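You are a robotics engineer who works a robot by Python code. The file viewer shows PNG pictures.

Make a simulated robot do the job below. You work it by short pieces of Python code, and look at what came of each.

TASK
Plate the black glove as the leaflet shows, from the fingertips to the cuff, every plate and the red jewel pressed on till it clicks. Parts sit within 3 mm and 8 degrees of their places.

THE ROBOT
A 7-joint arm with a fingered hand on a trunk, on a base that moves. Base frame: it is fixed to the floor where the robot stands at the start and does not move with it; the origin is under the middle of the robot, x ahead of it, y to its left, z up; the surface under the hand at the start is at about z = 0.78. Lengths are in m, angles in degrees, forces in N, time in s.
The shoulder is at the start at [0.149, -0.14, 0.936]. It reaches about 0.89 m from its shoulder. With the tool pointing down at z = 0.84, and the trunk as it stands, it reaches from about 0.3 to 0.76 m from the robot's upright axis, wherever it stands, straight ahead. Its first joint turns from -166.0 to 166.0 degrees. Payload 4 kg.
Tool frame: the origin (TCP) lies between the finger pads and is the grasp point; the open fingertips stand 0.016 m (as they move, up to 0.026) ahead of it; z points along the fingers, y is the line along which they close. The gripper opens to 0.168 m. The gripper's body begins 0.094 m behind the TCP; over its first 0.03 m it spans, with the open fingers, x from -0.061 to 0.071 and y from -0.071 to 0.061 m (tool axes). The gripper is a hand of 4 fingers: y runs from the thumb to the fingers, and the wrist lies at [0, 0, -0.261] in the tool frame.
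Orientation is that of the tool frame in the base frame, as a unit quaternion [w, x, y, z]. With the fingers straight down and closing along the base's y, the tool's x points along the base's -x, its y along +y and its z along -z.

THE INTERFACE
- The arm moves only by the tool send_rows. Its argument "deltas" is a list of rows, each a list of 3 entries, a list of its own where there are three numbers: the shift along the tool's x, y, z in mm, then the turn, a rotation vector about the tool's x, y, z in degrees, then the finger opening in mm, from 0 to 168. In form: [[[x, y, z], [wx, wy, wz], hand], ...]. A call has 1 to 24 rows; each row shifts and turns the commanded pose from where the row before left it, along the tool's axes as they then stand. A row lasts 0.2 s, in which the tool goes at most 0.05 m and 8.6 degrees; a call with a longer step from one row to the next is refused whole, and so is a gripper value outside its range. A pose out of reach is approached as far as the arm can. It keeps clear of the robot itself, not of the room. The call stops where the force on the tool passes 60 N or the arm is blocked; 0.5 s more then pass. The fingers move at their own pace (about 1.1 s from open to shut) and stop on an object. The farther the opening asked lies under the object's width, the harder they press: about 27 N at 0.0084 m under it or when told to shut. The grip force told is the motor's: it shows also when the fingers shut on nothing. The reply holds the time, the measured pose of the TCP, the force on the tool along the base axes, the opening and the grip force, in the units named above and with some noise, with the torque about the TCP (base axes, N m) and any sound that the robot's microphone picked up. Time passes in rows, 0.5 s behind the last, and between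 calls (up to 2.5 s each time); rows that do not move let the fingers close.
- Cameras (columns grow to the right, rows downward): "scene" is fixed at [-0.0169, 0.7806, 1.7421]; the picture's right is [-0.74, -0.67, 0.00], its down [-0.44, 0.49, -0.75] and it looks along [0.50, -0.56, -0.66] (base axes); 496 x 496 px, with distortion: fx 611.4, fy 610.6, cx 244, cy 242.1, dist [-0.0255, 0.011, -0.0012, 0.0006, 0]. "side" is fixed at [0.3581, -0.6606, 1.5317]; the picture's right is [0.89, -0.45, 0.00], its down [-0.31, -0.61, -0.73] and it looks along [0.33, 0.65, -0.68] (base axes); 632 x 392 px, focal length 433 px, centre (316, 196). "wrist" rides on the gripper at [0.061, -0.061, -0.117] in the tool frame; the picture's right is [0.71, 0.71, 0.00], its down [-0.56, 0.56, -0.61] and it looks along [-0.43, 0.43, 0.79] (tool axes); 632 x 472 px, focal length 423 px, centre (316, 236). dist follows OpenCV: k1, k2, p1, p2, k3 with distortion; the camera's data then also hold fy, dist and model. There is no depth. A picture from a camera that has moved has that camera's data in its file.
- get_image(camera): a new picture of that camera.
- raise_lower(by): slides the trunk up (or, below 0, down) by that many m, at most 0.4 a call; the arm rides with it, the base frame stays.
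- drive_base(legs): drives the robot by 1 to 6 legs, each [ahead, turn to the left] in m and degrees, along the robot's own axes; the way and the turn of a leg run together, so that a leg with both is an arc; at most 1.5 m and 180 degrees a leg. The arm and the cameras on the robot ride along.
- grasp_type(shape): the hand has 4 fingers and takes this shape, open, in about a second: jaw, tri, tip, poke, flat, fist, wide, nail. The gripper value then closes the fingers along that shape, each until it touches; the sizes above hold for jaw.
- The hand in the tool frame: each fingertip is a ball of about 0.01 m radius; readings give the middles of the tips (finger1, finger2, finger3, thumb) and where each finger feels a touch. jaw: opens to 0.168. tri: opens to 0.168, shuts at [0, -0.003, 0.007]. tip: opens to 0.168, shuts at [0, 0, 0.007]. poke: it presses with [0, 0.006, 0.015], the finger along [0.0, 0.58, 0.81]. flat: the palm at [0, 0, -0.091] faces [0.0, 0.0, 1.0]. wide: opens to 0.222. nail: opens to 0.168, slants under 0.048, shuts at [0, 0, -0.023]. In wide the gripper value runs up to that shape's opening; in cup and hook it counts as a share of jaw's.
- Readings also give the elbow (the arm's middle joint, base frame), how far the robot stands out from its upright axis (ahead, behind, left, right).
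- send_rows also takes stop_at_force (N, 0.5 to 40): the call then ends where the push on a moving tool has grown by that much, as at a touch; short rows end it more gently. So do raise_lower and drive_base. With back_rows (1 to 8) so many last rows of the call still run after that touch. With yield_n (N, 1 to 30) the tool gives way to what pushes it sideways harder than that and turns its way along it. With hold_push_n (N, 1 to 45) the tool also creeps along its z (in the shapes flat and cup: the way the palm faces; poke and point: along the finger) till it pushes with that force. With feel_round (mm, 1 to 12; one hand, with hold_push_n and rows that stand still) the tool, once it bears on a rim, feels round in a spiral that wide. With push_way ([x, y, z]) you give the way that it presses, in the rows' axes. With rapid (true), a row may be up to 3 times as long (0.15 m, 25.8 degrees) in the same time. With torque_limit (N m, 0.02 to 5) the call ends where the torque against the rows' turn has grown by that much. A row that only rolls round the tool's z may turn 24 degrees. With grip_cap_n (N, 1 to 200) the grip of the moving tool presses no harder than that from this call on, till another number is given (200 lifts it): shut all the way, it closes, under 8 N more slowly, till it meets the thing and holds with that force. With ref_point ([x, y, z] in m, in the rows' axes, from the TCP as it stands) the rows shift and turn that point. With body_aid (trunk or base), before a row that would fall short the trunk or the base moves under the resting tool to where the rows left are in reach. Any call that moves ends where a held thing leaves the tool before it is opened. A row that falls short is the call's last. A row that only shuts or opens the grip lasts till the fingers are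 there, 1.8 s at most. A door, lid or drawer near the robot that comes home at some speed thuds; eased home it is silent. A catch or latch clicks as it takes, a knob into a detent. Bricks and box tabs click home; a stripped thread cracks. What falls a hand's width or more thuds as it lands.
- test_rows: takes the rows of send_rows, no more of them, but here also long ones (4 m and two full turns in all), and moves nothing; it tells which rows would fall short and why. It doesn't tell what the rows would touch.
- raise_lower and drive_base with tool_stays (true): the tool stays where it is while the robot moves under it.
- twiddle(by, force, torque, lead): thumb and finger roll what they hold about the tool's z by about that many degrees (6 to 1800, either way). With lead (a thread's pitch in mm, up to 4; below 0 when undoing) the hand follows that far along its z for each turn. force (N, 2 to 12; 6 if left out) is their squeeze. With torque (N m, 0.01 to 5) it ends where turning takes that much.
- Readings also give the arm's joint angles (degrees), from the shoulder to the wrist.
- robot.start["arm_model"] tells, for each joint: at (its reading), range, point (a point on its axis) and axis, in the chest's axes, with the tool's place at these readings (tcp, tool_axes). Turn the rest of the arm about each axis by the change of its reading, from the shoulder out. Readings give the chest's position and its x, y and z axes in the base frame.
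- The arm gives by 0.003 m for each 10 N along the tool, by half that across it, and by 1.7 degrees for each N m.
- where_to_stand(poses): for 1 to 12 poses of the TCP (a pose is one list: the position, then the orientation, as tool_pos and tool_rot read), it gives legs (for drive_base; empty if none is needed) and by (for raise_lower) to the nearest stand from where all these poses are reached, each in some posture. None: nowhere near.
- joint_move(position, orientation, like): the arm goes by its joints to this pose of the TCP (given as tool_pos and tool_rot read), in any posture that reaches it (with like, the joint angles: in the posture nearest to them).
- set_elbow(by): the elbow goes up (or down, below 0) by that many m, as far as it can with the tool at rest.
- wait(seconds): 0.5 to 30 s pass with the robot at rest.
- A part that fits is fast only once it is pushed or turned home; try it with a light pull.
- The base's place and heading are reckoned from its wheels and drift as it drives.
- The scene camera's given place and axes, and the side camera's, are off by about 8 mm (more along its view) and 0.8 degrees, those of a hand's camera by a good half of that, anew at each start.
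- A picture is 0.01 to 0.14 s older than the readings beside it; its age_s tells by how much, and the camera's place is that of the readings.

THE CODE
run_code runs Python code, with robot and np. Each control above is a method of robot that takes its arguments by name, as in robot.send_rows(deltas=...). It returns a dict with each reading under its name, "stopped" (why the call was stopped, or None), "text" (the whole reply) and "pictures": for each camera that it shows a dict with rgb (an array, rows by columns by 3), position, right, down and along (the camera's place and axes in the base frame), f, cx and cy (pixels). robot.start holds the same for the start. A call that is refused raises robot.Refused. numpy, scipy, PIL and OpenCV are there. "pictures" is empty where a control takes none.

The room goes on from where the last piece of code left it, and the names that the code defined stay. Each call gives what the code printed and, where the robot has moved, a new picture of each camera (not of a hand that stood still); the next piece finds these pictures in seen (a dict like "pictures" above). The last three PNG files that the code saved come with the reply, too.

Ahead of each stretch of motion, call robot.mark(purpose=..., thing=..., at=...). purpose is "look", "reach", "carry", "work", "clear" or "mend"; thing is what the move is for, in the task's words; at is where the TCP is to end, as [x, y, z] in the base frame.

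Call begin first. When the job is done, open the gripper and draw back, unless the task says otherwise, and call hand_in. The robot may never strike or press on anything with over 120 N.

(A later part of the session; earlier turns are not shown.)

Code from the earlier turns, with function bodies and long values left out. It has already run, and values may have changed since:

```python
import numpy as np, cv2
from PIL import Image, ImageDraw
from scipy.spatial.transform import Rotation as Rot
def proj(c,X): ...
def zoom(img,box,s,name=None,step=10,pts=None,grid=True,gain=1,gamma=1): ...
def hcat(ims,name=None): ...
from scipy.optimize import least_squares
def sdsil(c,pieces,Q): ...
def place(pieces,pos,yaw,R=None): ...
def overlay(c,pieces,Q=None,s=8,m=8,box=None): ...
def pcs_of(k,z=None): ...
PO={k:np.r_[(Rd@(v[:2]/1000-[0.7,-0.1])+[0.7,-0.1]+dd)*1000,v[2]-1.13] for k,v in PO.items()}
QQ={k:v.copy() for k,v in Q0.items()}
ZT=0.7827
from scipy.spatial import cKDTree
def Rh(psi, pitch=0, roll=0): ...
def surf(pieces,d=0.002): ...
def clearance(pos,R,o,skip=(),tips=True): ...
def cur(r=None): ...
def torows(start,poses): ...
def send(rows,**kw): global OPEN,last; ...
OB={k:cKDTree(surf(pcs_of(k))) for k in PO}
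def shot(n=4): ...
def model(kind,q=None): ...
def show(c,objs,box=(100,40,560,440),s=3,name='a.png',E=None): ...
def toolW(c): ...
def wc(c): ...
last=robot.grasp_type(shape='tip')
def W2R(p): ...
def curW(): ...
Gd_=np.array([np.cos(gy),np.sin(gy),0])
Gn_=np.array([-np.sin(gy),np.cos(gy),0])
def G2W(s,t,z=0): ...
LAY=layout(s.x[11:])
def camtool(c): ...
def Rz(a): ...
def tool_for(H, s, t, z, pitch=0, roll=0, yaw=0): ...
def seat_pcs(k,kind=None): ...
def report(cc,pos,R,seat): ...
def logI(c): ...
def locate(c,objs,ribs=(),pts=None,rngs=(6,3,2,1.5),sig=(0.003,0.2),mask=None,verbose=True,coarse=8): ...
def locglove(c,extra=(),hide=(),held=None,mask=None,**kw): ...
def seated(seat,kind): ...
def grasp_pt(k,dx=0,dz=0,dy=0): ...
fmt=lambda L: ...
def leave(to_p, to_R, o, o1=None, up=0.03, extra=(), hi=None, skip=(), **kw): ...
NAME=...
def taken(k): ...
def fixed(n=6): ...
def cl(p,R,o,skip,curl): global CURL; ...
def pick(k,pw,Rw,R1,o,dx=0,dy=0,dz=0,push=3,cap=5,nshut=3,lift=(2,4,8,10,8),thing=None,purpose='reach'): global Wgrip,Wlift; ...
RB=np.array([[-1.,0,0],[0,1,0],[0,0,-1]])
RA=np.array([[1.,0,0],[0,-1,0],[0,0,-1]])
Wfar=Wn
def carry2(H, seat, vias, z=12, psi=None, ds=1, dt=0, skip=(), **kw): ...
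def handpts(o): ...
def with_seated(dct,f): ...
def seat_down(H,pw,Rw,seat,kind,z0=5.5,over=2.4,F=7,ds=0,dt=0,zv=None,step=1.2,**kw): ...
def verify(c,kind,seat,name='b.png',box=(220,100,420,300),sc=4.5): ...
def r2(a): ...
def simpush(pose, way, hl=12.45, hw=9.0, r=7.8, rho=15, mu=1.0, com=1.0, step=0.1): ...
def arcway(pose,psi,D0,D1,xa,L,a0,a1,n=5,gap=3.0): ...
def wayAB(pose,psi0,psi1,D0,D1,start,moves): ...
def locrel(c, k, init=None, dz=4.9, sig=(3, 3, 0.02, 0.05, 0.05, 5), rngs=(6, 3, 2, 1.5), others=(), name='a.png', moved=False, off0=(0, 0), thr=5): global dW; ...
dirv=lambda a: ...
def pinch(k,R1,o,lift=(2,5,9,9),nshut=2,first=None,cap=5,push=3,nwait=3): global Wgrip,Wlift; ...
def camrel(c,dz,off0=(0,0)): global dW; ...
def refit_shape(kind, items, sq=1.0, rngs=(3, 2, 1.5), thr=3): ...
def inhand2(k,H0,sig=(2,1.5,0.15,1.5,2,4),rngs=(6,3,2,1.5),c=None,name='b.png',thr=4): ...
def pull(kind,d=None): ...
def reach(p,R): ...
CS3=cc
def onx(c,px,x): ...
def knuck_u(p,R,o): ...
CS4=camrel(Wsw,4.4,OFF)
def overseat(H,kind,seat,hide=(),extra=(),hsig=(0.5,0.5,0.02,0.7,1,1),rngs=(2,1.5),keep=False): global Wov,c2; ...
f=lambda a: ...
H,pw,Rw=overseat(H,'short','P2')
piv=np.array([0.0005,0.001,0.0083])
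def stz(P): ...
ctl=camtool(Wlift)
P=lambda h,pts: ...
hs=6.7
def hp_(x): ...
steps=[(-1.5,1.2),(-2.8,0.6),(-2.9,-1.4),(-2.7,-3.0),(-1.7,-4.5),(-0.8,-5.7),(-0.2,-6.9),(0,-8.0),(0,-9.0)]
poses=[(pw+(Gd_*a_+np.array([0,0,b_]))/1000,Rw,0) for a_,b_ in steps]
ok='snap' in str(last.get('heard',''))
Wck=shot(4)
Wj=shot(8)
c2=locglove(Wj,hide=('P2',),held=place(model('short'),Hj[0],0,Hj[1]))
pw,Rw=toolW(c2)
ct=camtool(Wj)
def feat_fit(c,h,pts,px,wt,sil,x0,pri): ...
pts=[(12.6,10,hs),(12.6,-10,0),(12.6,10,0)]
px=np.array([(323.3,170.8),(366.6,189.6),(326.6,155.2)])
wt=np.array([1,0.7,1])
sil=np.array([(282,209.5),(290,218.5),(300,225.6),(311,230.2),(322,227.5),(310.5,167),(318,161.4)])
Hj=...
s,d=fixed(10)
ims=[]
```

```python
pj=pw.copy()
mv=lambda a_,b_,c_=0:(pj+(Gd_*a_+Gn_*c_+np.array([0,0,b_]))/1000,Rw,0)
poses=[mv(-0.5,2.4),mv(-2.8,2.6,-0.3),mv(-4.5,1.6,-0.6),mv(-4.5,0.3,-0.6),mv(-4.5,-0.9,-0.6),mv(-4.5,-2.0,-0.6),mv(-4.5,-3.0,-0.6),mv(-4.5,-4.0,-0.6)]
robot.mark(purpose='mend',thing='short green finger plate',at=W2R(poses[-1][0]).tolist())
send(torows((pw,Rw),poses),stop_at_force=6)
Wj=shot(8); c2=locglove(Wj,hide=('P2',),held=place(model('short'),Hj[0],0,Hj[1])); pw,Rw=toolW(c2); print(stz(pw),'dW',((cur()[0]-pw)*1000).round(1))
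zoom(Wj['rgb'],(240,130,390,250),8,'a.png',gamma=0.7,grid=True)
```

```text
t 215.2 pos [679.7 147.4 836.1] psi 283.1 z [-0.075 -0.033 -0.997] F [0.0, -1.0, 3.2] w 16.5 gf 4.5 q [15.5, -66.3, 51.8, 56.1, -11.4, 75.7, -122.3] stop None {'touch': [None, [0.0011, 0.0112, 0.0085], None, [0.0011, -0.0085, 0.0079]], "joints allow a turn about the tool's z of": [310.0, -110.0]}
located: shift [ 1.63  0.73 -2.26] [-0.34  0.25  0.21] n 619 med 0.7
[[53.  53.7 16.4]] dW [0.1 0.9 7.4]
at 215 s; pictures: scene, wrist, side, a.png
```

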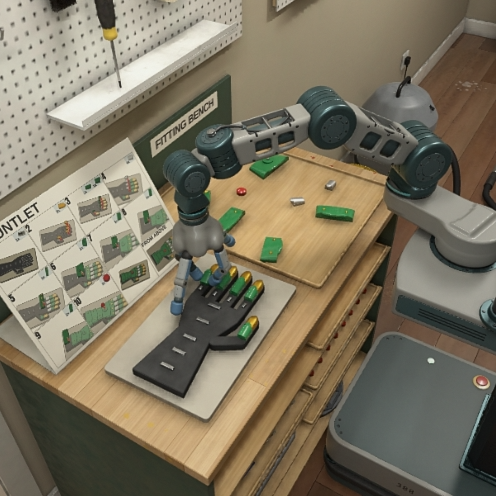

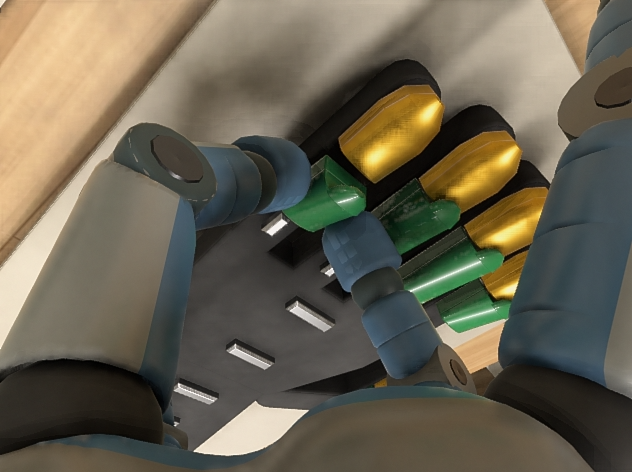

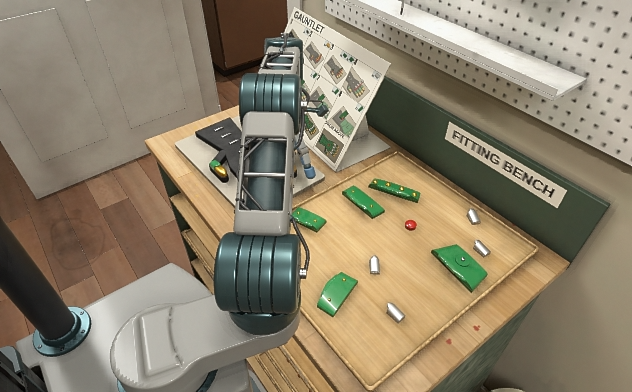

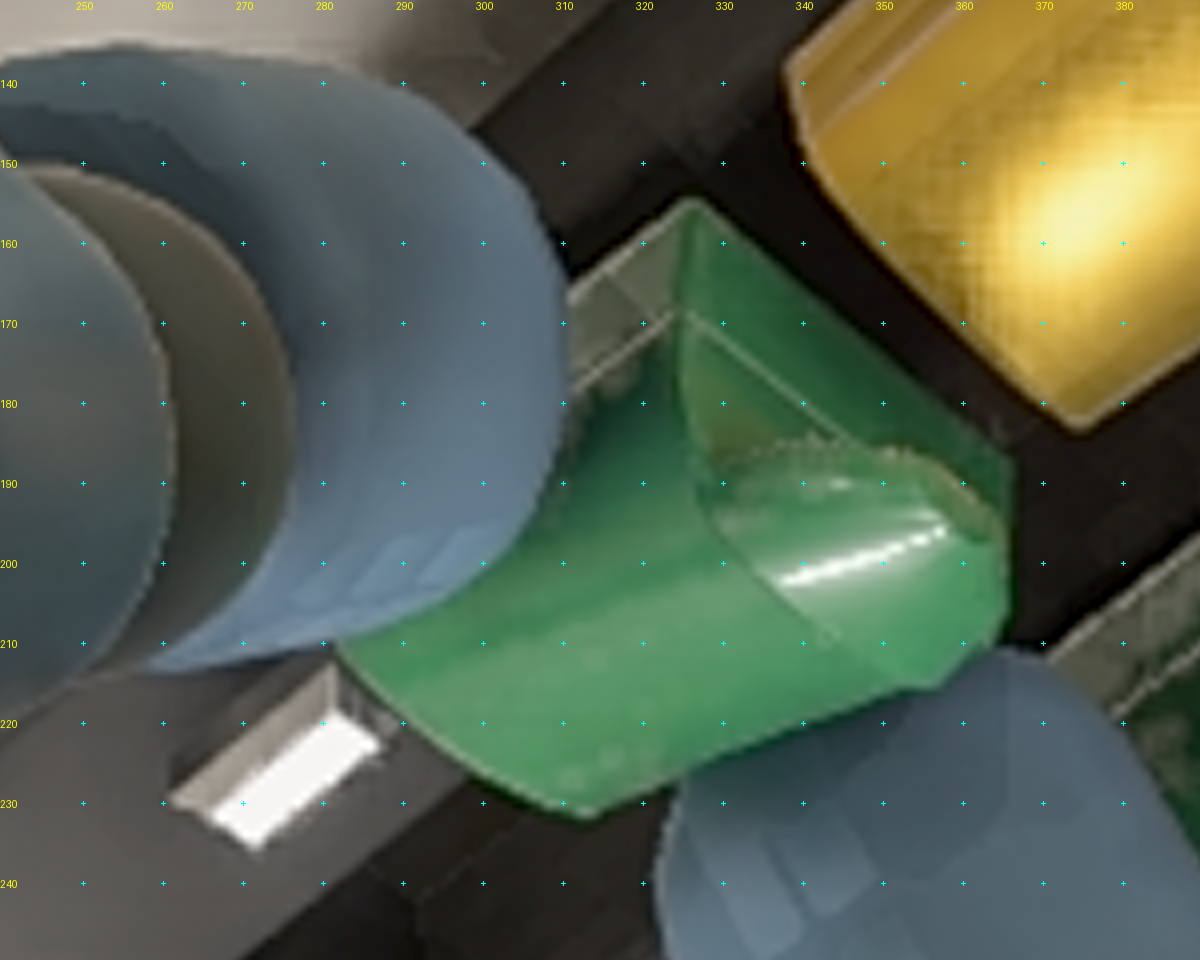

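```python
ct=camtool(Wj)
pts=[(12.6,10,hs),(12.6,-10,0),(12.6,10,0)]; px=np.array([(324.9,168.2),(366.2,187.2),(326.2,153.8)]); wt=np.array([1,0.7,1])
sil=np.array([(282,210),(290,219),(300,226.6),(312,231.8),(322,228),(310.8,167),(318,160.4),(345,170),(356,215.8),(365.5,205),(366,198)])
Hj=feat_fit(ct,H,pts,px,wt,sil,[0,0,0,0,14,0],np.array([1,0.4,0.7,2,100,2]))
for nm,(p_,R_) in (('vision',(pw,Rw)),):
    report(None,p_+R_@Hj[0],R_@Hj[1],'P2'); print(stz(p_+P(Hj,[(x,y,0) for x in(12.6,-12.6) for y in(10,-10)])@R_.T).tolist())
# gap to the gold's back, straight from the picture, using only the near things
cc=locate(wc(Wj),[seat_pcs('P1'),seat_pcs('R1')],coarse=0,rngs=(6,3,1.5),sig=(0.003,0.05)); p_,R_=toolW(cc); print(stz(p_),'dW',((cur()[0]-p_)*1000).round(1))
report(None,p_+R_@Hj[0],R_@Hj[1],'P2'); print(stz(p_+P(Hj,[(x,y,0) for x in(12.6,-12.6) for y in(10,-10)])@R_.T).tolist())
show(c2,c2['objs']+[place(model('short'),pw+Rw@Hj[0],0,Rw@Hj[1])],(240,90,460,280),5,'a.png',c2['E'])
```

```text
[ 1.29 -0.17 -2.06  0.97 13.14 -2.15] [ 0.4 -1.5 -2.  -0.8  0.9  3.  -0.3  0.9  1.4  0.9 -0.6  0.4  1.5  0.2  1.8  1.2  0.6  1.3 -0.4 -2.9  0.5  0.1 -1.1]
P2 s,t,z [-3.49 -0.84  2.75] yaw,pitch,roll [  3.74 -13.17  -1.51]
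[[68.0, 62.6, 5.4], [69.2, 42.7, 5.9], [43.5, 61.0, -0.4], [44.7, 41.1, 0.1]]
located: shift [ 1.88  0.79 -2.04] [-0.01  0.01  0.  ] n 221 med 0.75
[[53.  53.8 16.6]] dW [-0.   0.9  7.2]
P2 s,t,z [-3.47 -0.63  2.96] yaw,pitch,roll [  3.46 -12.91  -1.18]
[[68.1, 62.8, 5.6], [69.2, 42.8, 6.0], [43.5, 61.3, -0.1], [44.7, 41.4, 0.3]]
at 215 s; pictures: a.png
```

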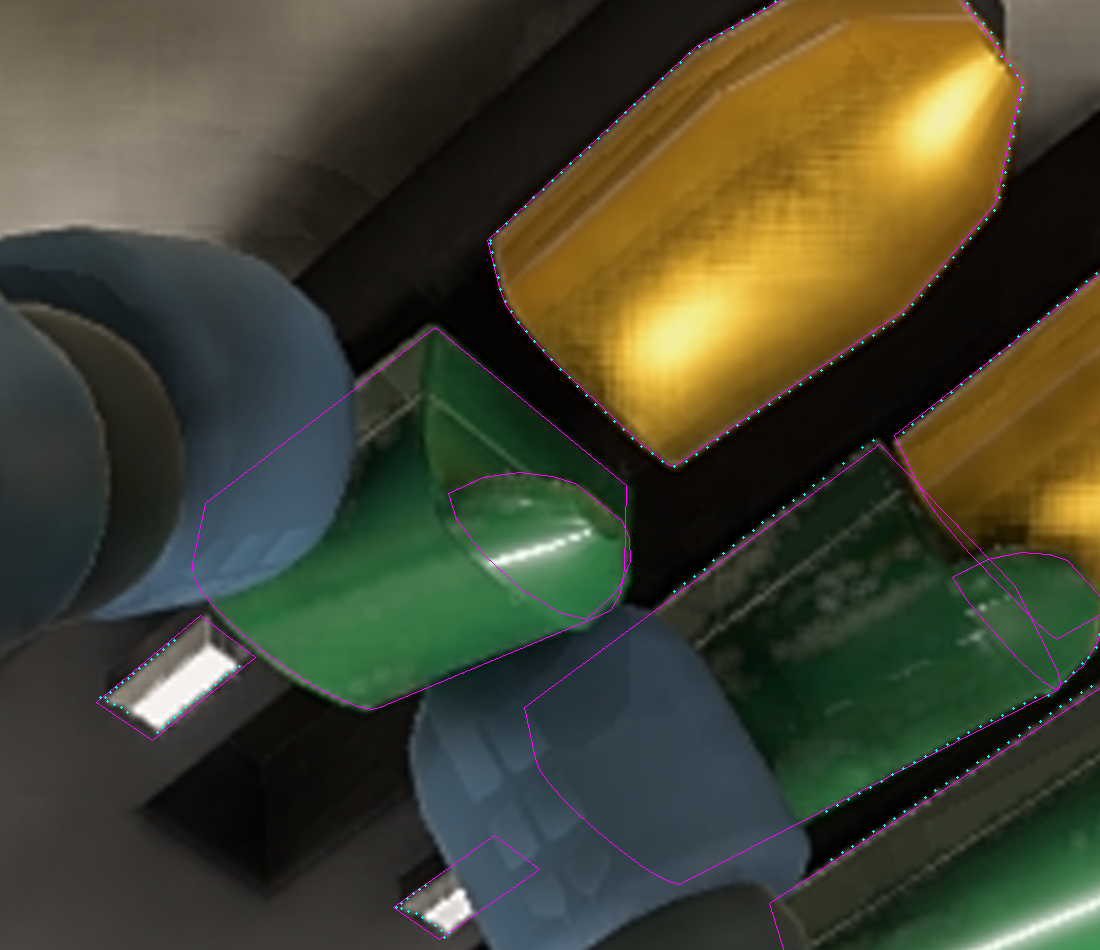

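```python
pj=pw.copy(); Ry=Rz(-2.3)@Rw
mv=lambda a_,b_,c_=0,R_=Ry:(pj+(Gd_*a_+Gn_*c_+np.array([0,0,b_]))/1000,R_,0)
poses=[mv(0.4,1.3,0.1,Rz(-1)@Rw),mv(2.0,1.3,0.3),mv(3.1,0.9,0.4),mv(3.5,-0.2,0.4),mv(4.1,-1.3,0.4),mv(4.6,-2.4,0.4),mv(4.8,-3.4,0.4),mv(4.8,-4.3,0.4)]
robot.mark(purpose='mend',thing='short green finger plate',at=W2R(poses[-1][0]).tolist())
send(torows((pw,Rw),poses),stop_at_force=9); ok='snap' in str(last.get('heard','')); print(ok)
if ok: pull('short')
Wck=shot(4); verify(Wck,'short','P2')
```

```text
t 217.0 pos [680.9 142.1 832.6] psi 280.7 z [-0.077 -0.03  -0.997] F [-0.6, 0.2, 7.0] w 17.2 gf 5.4 q [16.5, -66.8, 51.5, 57.3, -11.4, 74.6, -120.5] stop None {'touch': [None, [0.0003, 0.0119, 0.0081], None, [-0.0001, -0.0091, 0.0072]], "joints allow a turn about the tool's z of": [310.0, -110.0], 'heard': 'snap'}
True
t 217.9 pos [681.2 142.5 832.6] psi 280.8 z [-0.079 -0.03  -0.996] F [0.0, 0.1, 0.2] w 17.4 gf 5.0 q [16.3, -66.7, 51.3, 57.3, -11.5, 74.9, -120.4] stop None {'mean force': [-0.08, 0.23, 0.32], 'touch': [None, [0.0006, 0.0107, 0.0081], None, [0.0006, -0.0074, 0.008]], "joints allow a turn about the tool's z of": [310.0, -110.0]}
located: shift [ 2.32  0.55 -1.86] [-0.25  0.12  0.31] n 554 med 0.66
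P2 s,t,z [-0.18  0.16  0.  ] yaw,pitch,roll [ 0.04  0.   -0.  ]
err 0.71 75
at 218 s; pictures: scene, wrist, side, b.png
```

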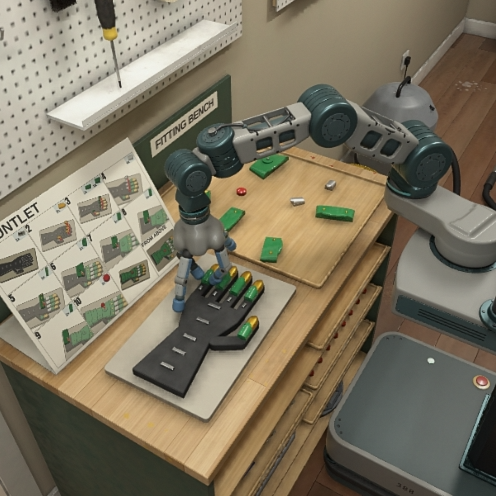

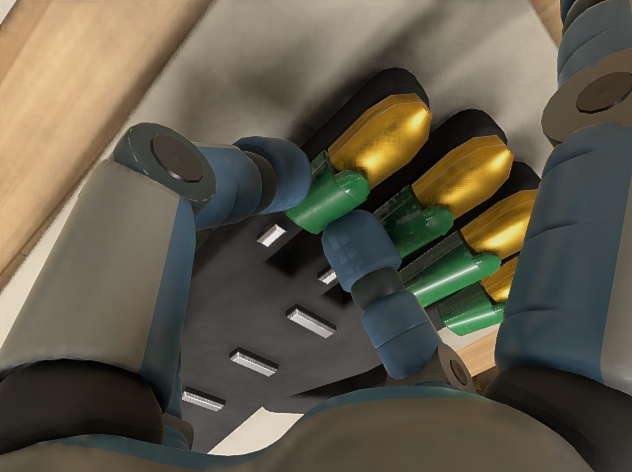

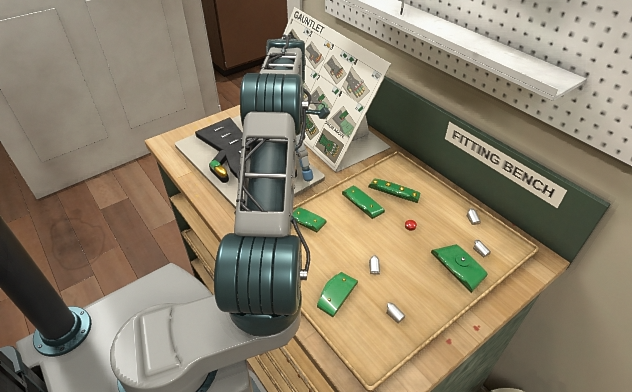

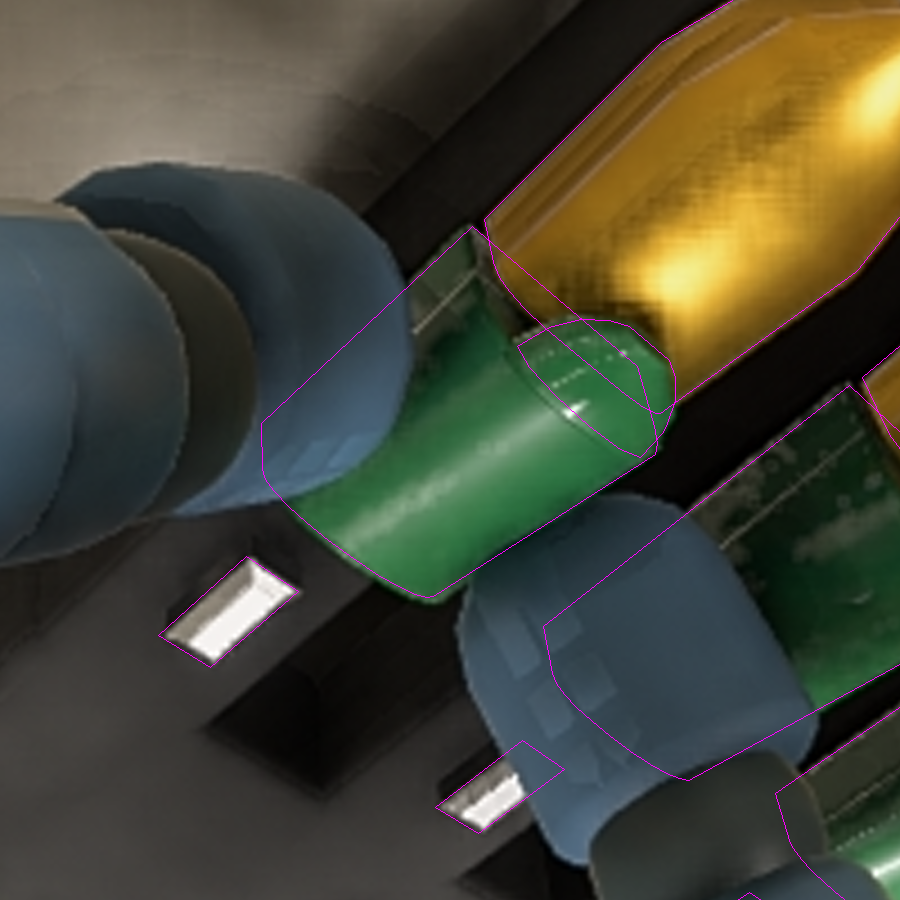

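```python
seated('P2','short')
old=QQ['silver'].copy(); qv=QQ['long'].copy(); qv[0]=30; QQ['silver']=qv
ST=np.array([2,2,0.05,0.05,0.05,2.])
items=[(CS4,np.r_[PO['S3'][:2]/1000,ZT],Rz(PO['S3'][2]),ST),(CS4,np.r_[PO['S4'][:2]/1000,ZT],Rz(PO['S4'][2]),ST),(camrel(Wfar,4.9,(1.0,0)),np.r_[PO['S3'][:2]/1000,ZT],Rz(PO['S3'][2]),ST),(CS3,np.r_[PO['S3'][:2]/1000,ZT],Rz(PO['S3'][2]),ST)]
QQ['silver']=refit_shape('silver',items,sq=0.8,rngs=(4,2,1.5)); print(old.round(2))
for k in('S1','S2','S3','S4'): OB[k]=cKDTree(surf(pcs_of(k)))
CURL=2
for seat,RH,pre in(('M3',RB,{}),('R3',RA,{'M3':'silver'}),('P3',RB,{'R3':'silver'}),('I3',RA,{'M3':'silver'})):
    for hp in(0,1.5):
        Rr=Rot.from_euler('y',hp*(1 if RH is RB else -1),degrees=True).as_matrix(); Hh=(np.array([0,0,0.0157]),Rr.T@RH)
        roll={'M3':0,'R3':-4,'P3':-4,'I3':4}[seat]; p_,R_=tool_for(Hh,*LAY[seat],0,roll=roll)
        print(seat,hp,(R_[:,0]@[0,0,1]).round(3),with_seated(pre,lambda:fmt(clearance(p_,R_,16))[:4]))
for k,op,o in(('S1',180,31),('S2',0,31),('S3',180,31),('S4',0,27)):
    R=Rh(PO[k][2]+op); print(k,[fmt([cl(grasp_pt(k,0,dz),R,o_,(k,),cu)])[0] for o_,cu,dz in((o,0,0),(17,1,0),(17,2,0))])
```

```text
shape [30.09 19.34 21.2   8.14  6.73 11.45 18.28  7.25 14.7  13.7   2.03]
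poses [[-0.06  0.04  0.02  0.01  0.   -0.46]
 [ 0.02 -0.22  0.   -0.01 -0.01 -0.16]
 [-0.59  1.2  -0.01  0.    0.   -0.65]
 [-0.34 -0.31 -0.01 -0.    0.   -0.6 ]]
[0.09, 0.28, 0.1, 0.18]
[29.8  19.72 21.03  7.03  6.63 11.64 17.51  6.5  13.   16.26  2.22]
M3 0 0.0 [(1.5, 'glove', 'tip'), (4.1, 'ribs', 'tip'), (4.4, 'onM1', 'idle'), (6.1, 'onR2', 'tip')]
M3 1.5 0.026 [(1.5, 'glove', 'tip'), (4.0, 'onM1', 'idle'), (4.1, 'ribs', 'tip'), (5.8, 'onR2', 'tip')]
R3 0 0.0 [(-3.5, 'onM3', 'tip'), (-0.1, 'glove', 'tip'), (2.8, 'ribs', 'tip'), (4.4, 'onR1', 'idle')]
R3 1.5 -0.026 [(-3.5, 'onM3', 'tip'), (-0.1, 'glove', 'tip'), (2.8, 'ribs', 'tip'), (4.0, 'onR1', 'idle')]
P3 0 0.0 [(-3.5, 'onR3', 'tip'), (2.2, 'glove', 'tip'), (5.5, 'ribs', 'tip'), (6.8, 'onR2', 'tip')]
P3 1.5 0.026 [(-3.5, 'onR3', 'tip'), (2.2, 'glove', 'tip'), (5.5, 'ribs', 'tip'), (6.5, 'onR2', 'tip')]
I3 0 0.0 [(-3.6, 'onM3', 'tip'), (2.2, 'glove', 'tip'), (5.6, 'ribs', 'tip'), (6.8, 'onM2', 'tip')]
I3 1.5 -0.026 [(-3.6, 'onM3', 'tip'), (2.2, 'glove', 'tip'), (5.5, 'ribs', 'tip'), (6.5, 'onM2', 'tip')]
S1 [(16.5, 'cC', 'idle'), (11.2, 'tray', 'idle'), (3.2, 'tray', 'idle')]
S2 [(11.5, 'cB', 'idle'), (4.1, 'cB', 'idle'), (-3.8, 'cB', 'idle')]
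S3 [(6.5, 'rimb', 'tip'), (8.2, 'S4', 'idle'), (-2.2, 'S4', 'idle')]
S4 [(0.4, 'Bk', 'tip'), (4.2, 'Bk', 'tip'), (3.2, 'tray', 'idle')]
at 218 s; pictures: none, as the robot has not moved
```

```python
CURL=0
R1=Rh(PO['S1'][2]+180,0.7,0); to=grasp_pt('S1',0,22); p0=curW()[0]
ex=[(np.r_[(p0*0.55+to*0.45)[:2],0.862],Rh(260),31),(np.r_[(p0*0.22+to*0.78)[:2],0.848],Rh(246),31),(np.r_[(p0*0.04+to*0.96)[:2],0.833],R1,31)]
rows=leave(to,R1,31,o1=22,up=0.034,hi=0.864,extra=ex,skip=('onP2','glove','ribs','onR2','onP1'))
robot.mark(purpose='reach',thing='silver finger plate',at=W2R(to).tolist())
send(rows)
Wn=shot(6); q,pw,Rw=locrel(Wn,'S1',dz=5.2,others=('cB',),thr=3)
```

```text
13 rows, clearance (np.float64(16.4), 'S1', 'tip', 12)
every row is in reach
t 221.7 pos [ 713.8 -234.7  827.3] psi 239.4 z [-0.001 -0.01  -1.   ] F [-1.0, 0.9, -0.4] w 31.4 gf 0.0 q [69.0, -88.5, 24.7, 103.6, 0.7, 51.9, -121.4] stop None {"joints allow a turn about the tool's z of": [290.0, -50.0]}
S1 [ 714.3 -231.8   66.3] diff [-1.5  2.   6.6] err 0.5 78
cB [ 613.  -250.7  118.5] diff [-2.7  2.8  0. ] err 0.14 197
tool [ 713.2 -234.9  822. ] 239.4 [-0.    -0.008 -1.   ]
at 222 s; pictures: scene, wrist, side, a.png
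```

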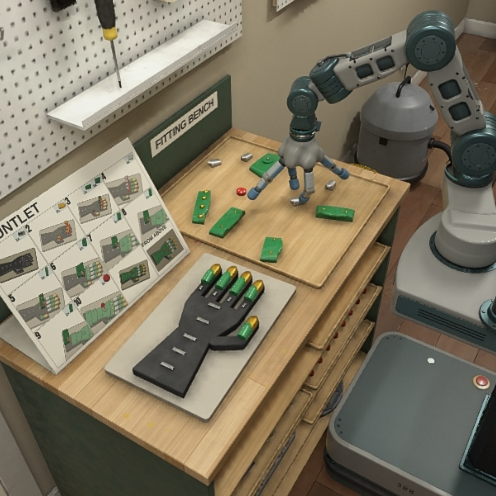

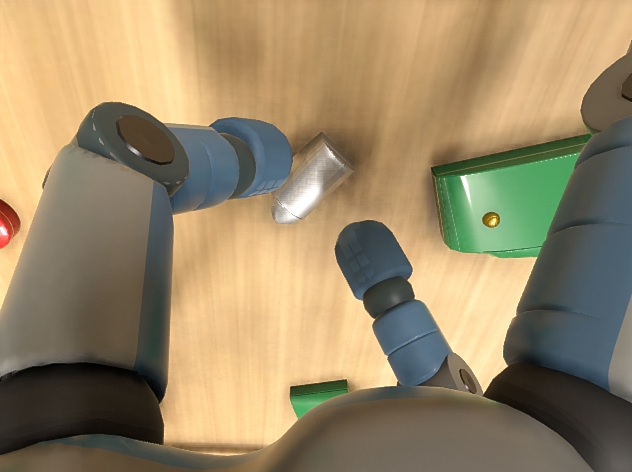

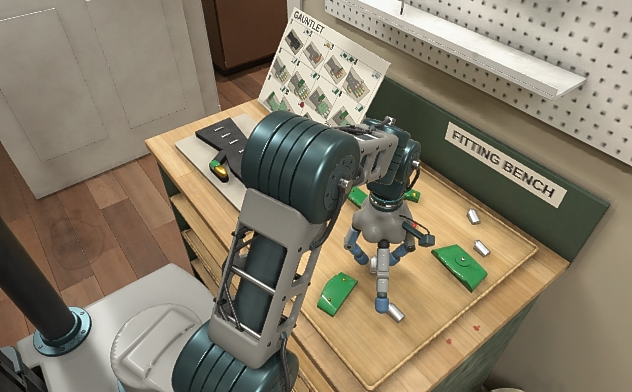

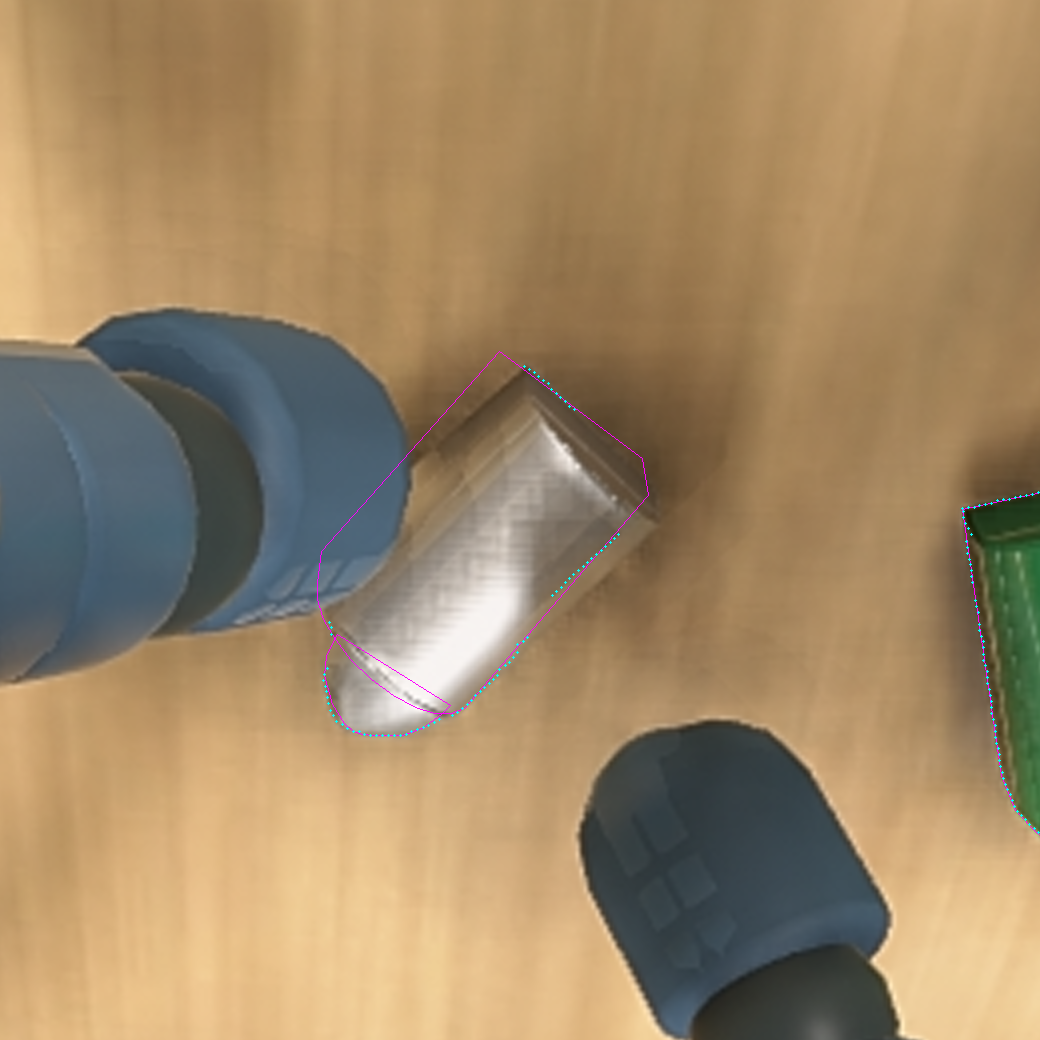

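```python
OFF=(2.7,-2.8)
q,pw,Rw=locrel(Wn,'S1',dz=5.2,off0=OFF,thr=2,rngs=(2.5,2,1.5),sig=(1,1,0.02,0.05,0.05,1.5))
```

```text
S1 [ 715.8 -233.7   60.4] diff [0.  0.1 0.7] err 0.15 123
tool [ 715.9 -237.7  822. ] 239.4 [-0.    -0.008 -1.   ]
at 222 s; pictures: a.png
```

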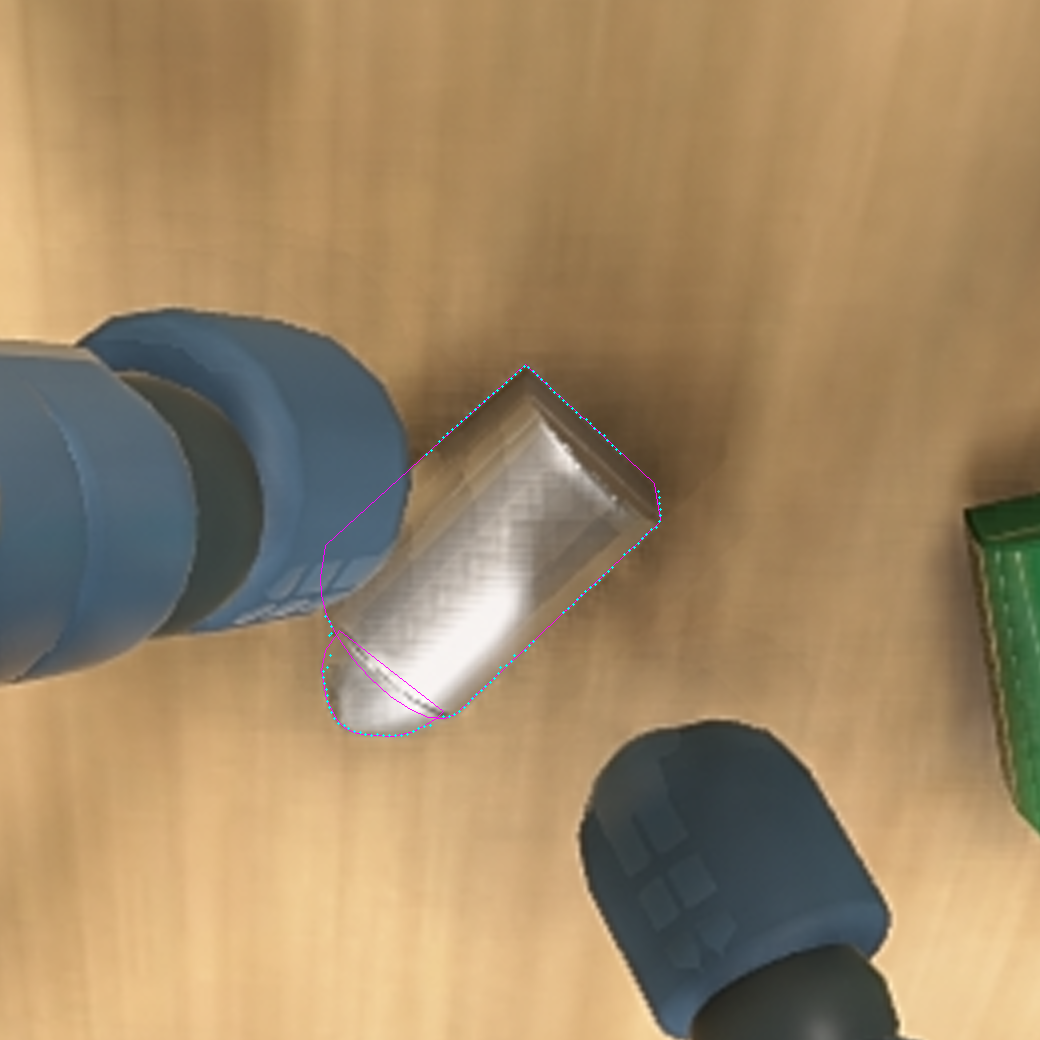

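```python
PO['S1']=q; R1=Rh(q[2]+180,0.7,0); CURL=0
pick('S1',pw,Rw,R1,31,dx=0.3,nshut=2,lift=(2,5,8,10,8))
H=inhand2('S1',(np.array([0.0003,0,0.0157]),R1.T@Rz(q[2])),sig=(1.5,1,0.02,1,1,2),rngs=(4,2,1.5),thr=2.5)
```

```text
4 rows, clearance (np.float64(15.9), 'cC', 'idle', 3)
t 222.7 pos [ 714.  -230.2  805. ] psi 240.2 z [-0.007 -0.016 -1.   ] F [-0.5, 0.5, 1.2] w 31.4 gf 0.0 q [68.2, -88.4, 27.6, 104.3, 0.8, 49.0, -121.6] stop None {"joints allow a turn about the tool's z of": [290.0, -50.0]}
t 224.3 pos [ 714.1 -229.8  805.1] psi 240.2 z [-0.006 -0.013 -1.   ] F [-0.7, 0.3, 4.5] w 13.2 gf 5.1 q [68.2, -88.4, 27.6, 104.3, 0.8, 48.8, -121.5] stop None {'mean force': [-0.34, -0.16, 2.95], 'touch': [None, [-0.0033, 0.0153, 0.014], None, [-0.002, -0.0111, 0.0122]], "joints allow a turn about the tool's z of": [290.0, -50.0]}
[[0.124, -0.0008, -0.0125], [0.0004, 0.0184, 0.0075], [-0.1229, 0.0, -0.0133], [0.0003, -0.0164, 0.0067]]
t 225.7 pos [ 714.6 -230.2  835.5] psi 240.2 z [-0.006 -0.013 -1.   ] F [0.3, 0.0, -0.1] w 14.3 gf 5.0 q [67.3, -87.6, 23.4, 103.4, 1.0, 53.9, -121.6] stop None {'touch': [None, [0.0004, 0.0108, 0.0087], None, [0.0002, -0.0093, 0.0074]], "joints allow a turn about the tool's z of": [290.0, -50.0]}
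[[0.1031, 0.0002, 0.0017], [0.0005, 0.0184, 0.0068], [-0.103, -0.0001, 0.0031], [0.0003, -0.0164, 0.0067]]
in hand [ 0.3   0.42 15.7 ] [-0.54 -0.68 -3.37] [179.46  -0.68  -3.37] err 0.3 108
at 226 s; pictures: scene, wrist, side, b.png
```

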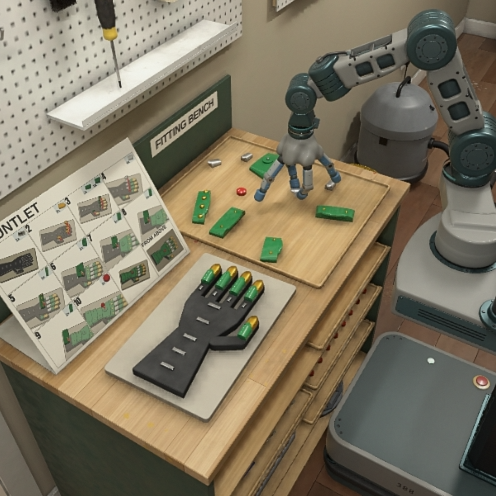

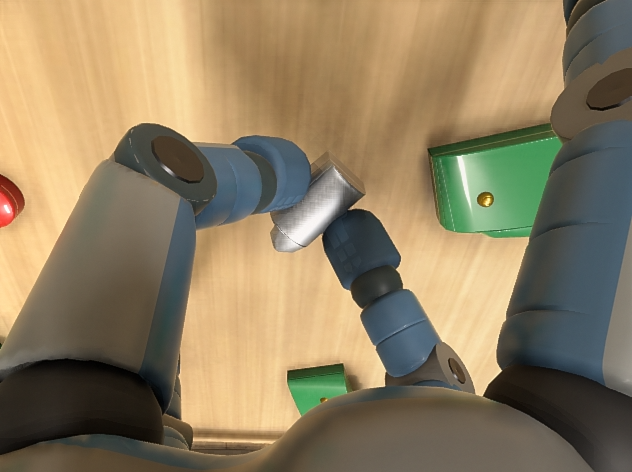

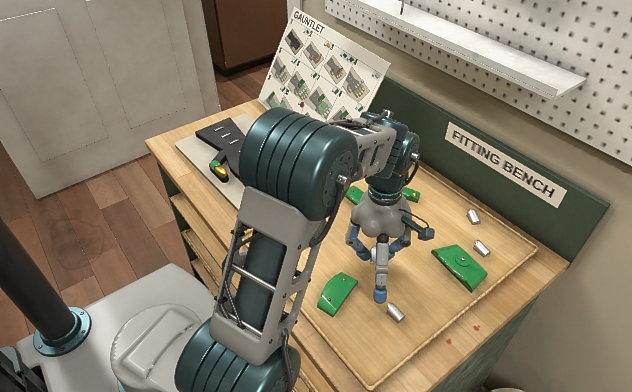

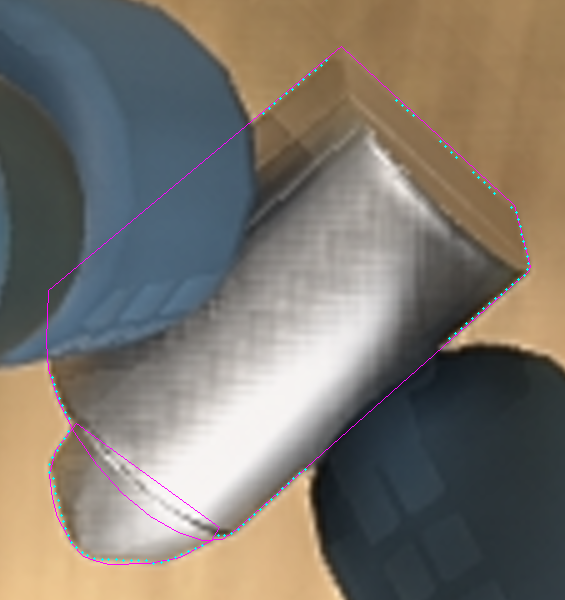

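```python
taken('S1'); CURL=2
def blend(Ra,Rb,f=0.5): return Ra@Rot.from_rotvec(f*Rot.from_matrix(Ra.T@Rb).as_rotvec()).as_matrix()
Hn=R1.T@Rz(q[2]); H=inhand2('S1',(H[0],blend(Hn,H[1],0.3)),sig=(1.5,1,0.02,0.05,0.5,2),rngs=(2,1.5),thr=2.5,name=None)
p0=curW()[0]; pt=G2W(*LAY['M3']); f=lambda a:(p0*(1-a)+pt*a)[:2]
rows,p1=carry2(H,'M3',[(*f(0.06),0.850,0.04),(*f(0.4),0.868,0.42),(*f(0.78),0.870,0.85)],z=18,ds=-1.5,psi=102)
robot.mark(purpose='carry',thing='silver finger plate',at=W2R(p1).tolist())
send(rows)
H,pw,Rw=overseat(H,'silver','M3')
```

```text
in hand [ 0.29  0.7  15.71] [-0.02 -0.69 -1.01] [179.98  -0.69  -1.01] err 0.34 109
20 rows, clearance (np.float64(15.0), 'onM1', 'idle', 19)
every row is in reach
t 230.2 pos [602.8 154.8 851.9] psi 102.3 z [ 0.01   0.022 -1.   ] F [0.7, -0.3, 0.3] w 14.3 gf 5.2 q [19.2, -82.2, 40.0, 72.5, 0.5, 66.1, 59.3] stop None {'touch': [None, [-0.0001, 0.0112, 0.0094], None, [-0.0004, -0.0089, 0.0092]], "joints allow a turn about the tool's z of": [110.0, -230.0]}
in hand moved [ 0.07 -0.01 -0.   -0.12  0.31  0.24] 0.18 [ 0.22  0.69 15.71]
located: shift [2.04 0.26 0.45] [-0.12 -0.14  0.08] n 462 med 0.74
M3 s,t,z [-2.57 -0.77 17.87] yaw,pitch,roll [ 0.68  0.63 -0.03]
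dW [-0.4  0.   6. ]
at 230 s; pictures: scene, wrist, side, b.png
```

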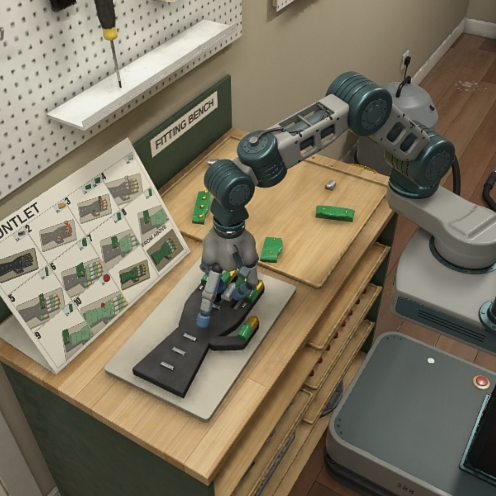

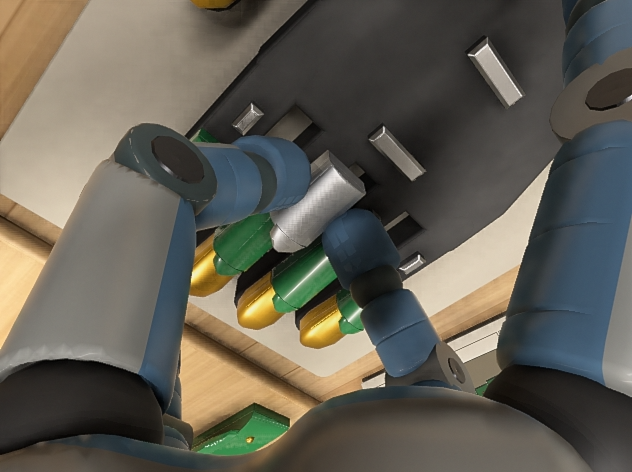

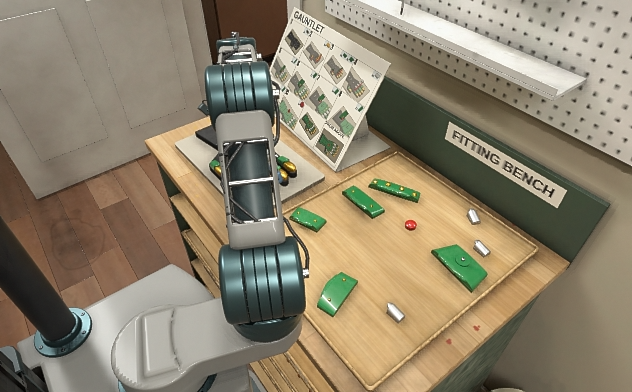

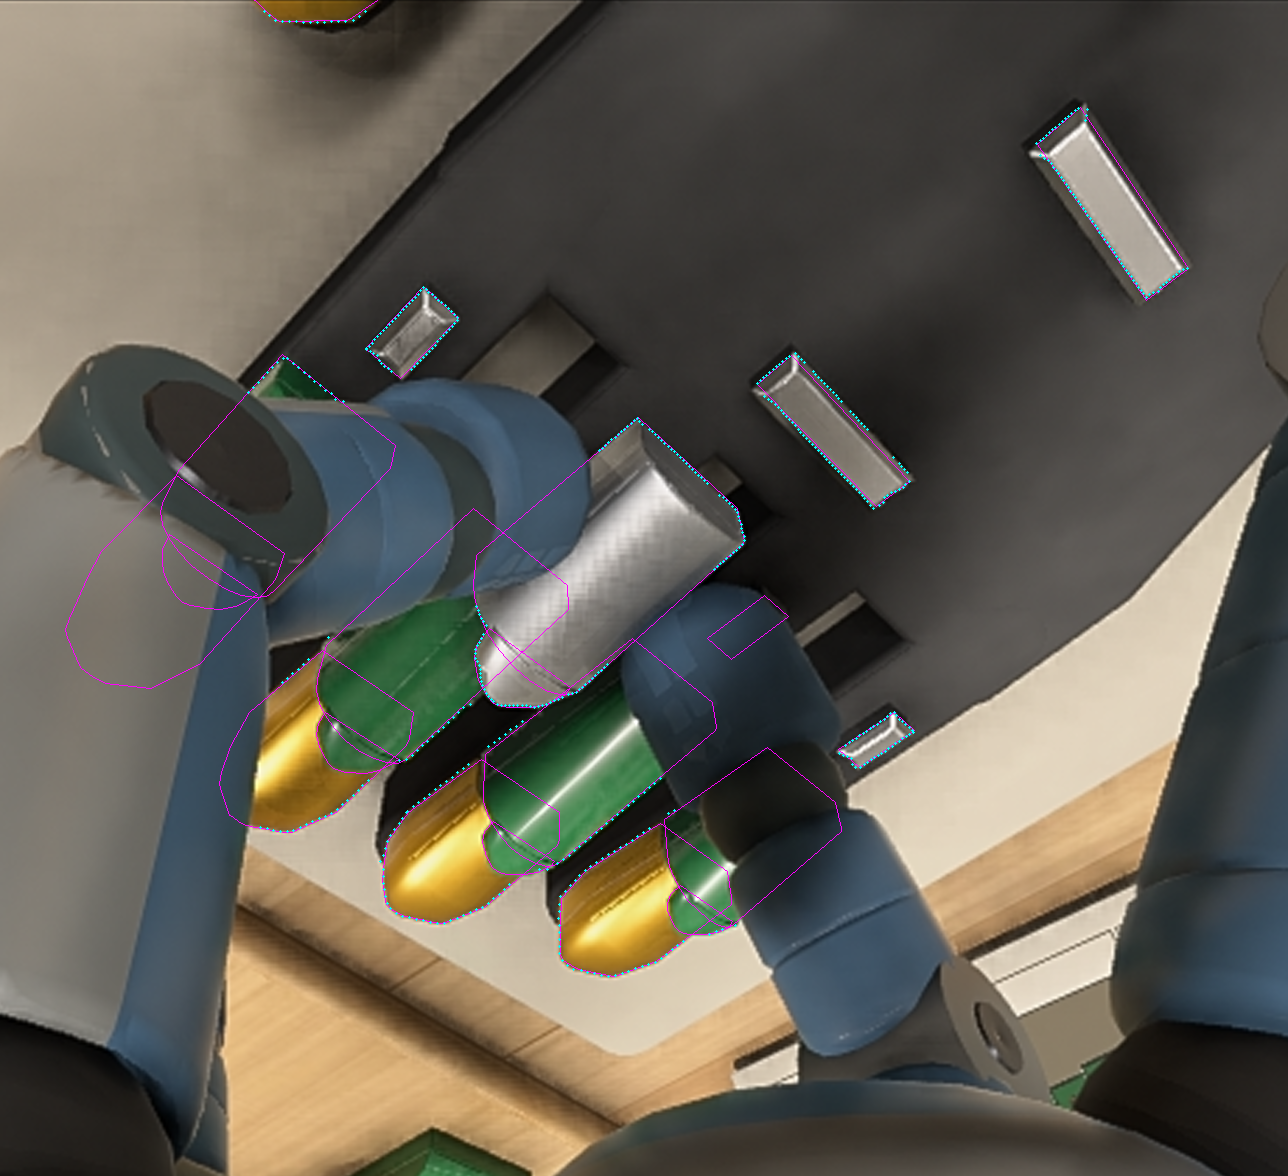

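```python
def seat_down(H,pw,Rw,seat,kind,z0=5.2,over=2.2,F=7,ds=-0.3,dt=0,back=1.6,step=1.2,zv=(13,8.5),**kw):
    s_,t_=LAY[seat][0],LAY[seat][1]+dt
    p1,R1=tool_for(H,s_+ds,t_,z0,**kw); v=[(tool_for(H,s_-back,t_,z_,**kw)[0],R1,0) for z_ in zv]+[(p1,R1,0)]
    poses=[]; prev=(pw,Rw)
    for p_,R_,_ in v:
        n=int(np.ceil(max(np.linalg.norm(p_-prev[0])/0.0045,np.degrees(Rot.from_matrix(prev[1].T@R_).magnitude())/3,1)))
        poses+=[(prev[0]+(p_-prev[0])*i/n,blend(prev[1],R_,i/n),0) for i in range(1,n+1)]; prev=(p_,R_)
    n=int(np.ceil((z0+over)/step)); pe=tool_for(H,s_,t_,-over,**kw)[0]
    poses+=[(p1+(pe-p1)*i/n,R1,0) for i in range(1,n+1)]
    robot.mark(purpose='carry',thing=NAME[kind],at=W2R(p1-[0,0,z0/1000]).tolist())
    send(torows((pw,Rw),poses),stop_at_force=F); return 'snap' in str(last.get('heard',''))
ok=seat_down(H,pw,Rw,'M3','silver'); print(ok)
if ok: pull('silver')
Wck=shot(4); verify(Wck,'silver','M3')
```

```text
t 233.0 pos [603.8 150.9 833.5] psi 101.8 z [ 0.015  0.009 -1.   ] F [-0.9, 1.8, 4.4] w 16.1 gf 5.3 q [20.7, -83.9, 42.7, 71.6, 1.3, 64.9, 59.2] stop None {'touch': [None, [-0.0001, 0.0099, 0.0077], None, [0.0004, -0.0078, 0.0083]], "joints allow a turn about the tool's z of": [110.0, -230.0], 'heard': 'snap'}
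True
t 233.9 pos [604.7 151.9 836.4] psi 101.8 z [ 0.012  0.008 -1.   ] F [0.5, 2.2, -0.9] w 15.8 gf 5.2 q [20.7, -83.9, 42.3, 71.7, 1.4, 65.3, 59.2] stop None {'mean force': [0.29, 2.82, -0.61], 'touch': [None, [0.0006, 0.0099, 0.009], None, [-0.0001, -0.0088, 0.0089]], "joints allow a turn about the tool's z of": [110.0, -230.0]}
located: shift [ 1.98  0.69 -1.  ] [-0.16 -0.18  0.07] n 472 med 0.8
M3 s,t,z [-0.25  0.06 -0.  ] yaw,pitch,roll [0.38 0.   0.  ]
err 0.14 88
at 234 s; pictures: scene, wrist, side, b.png
```

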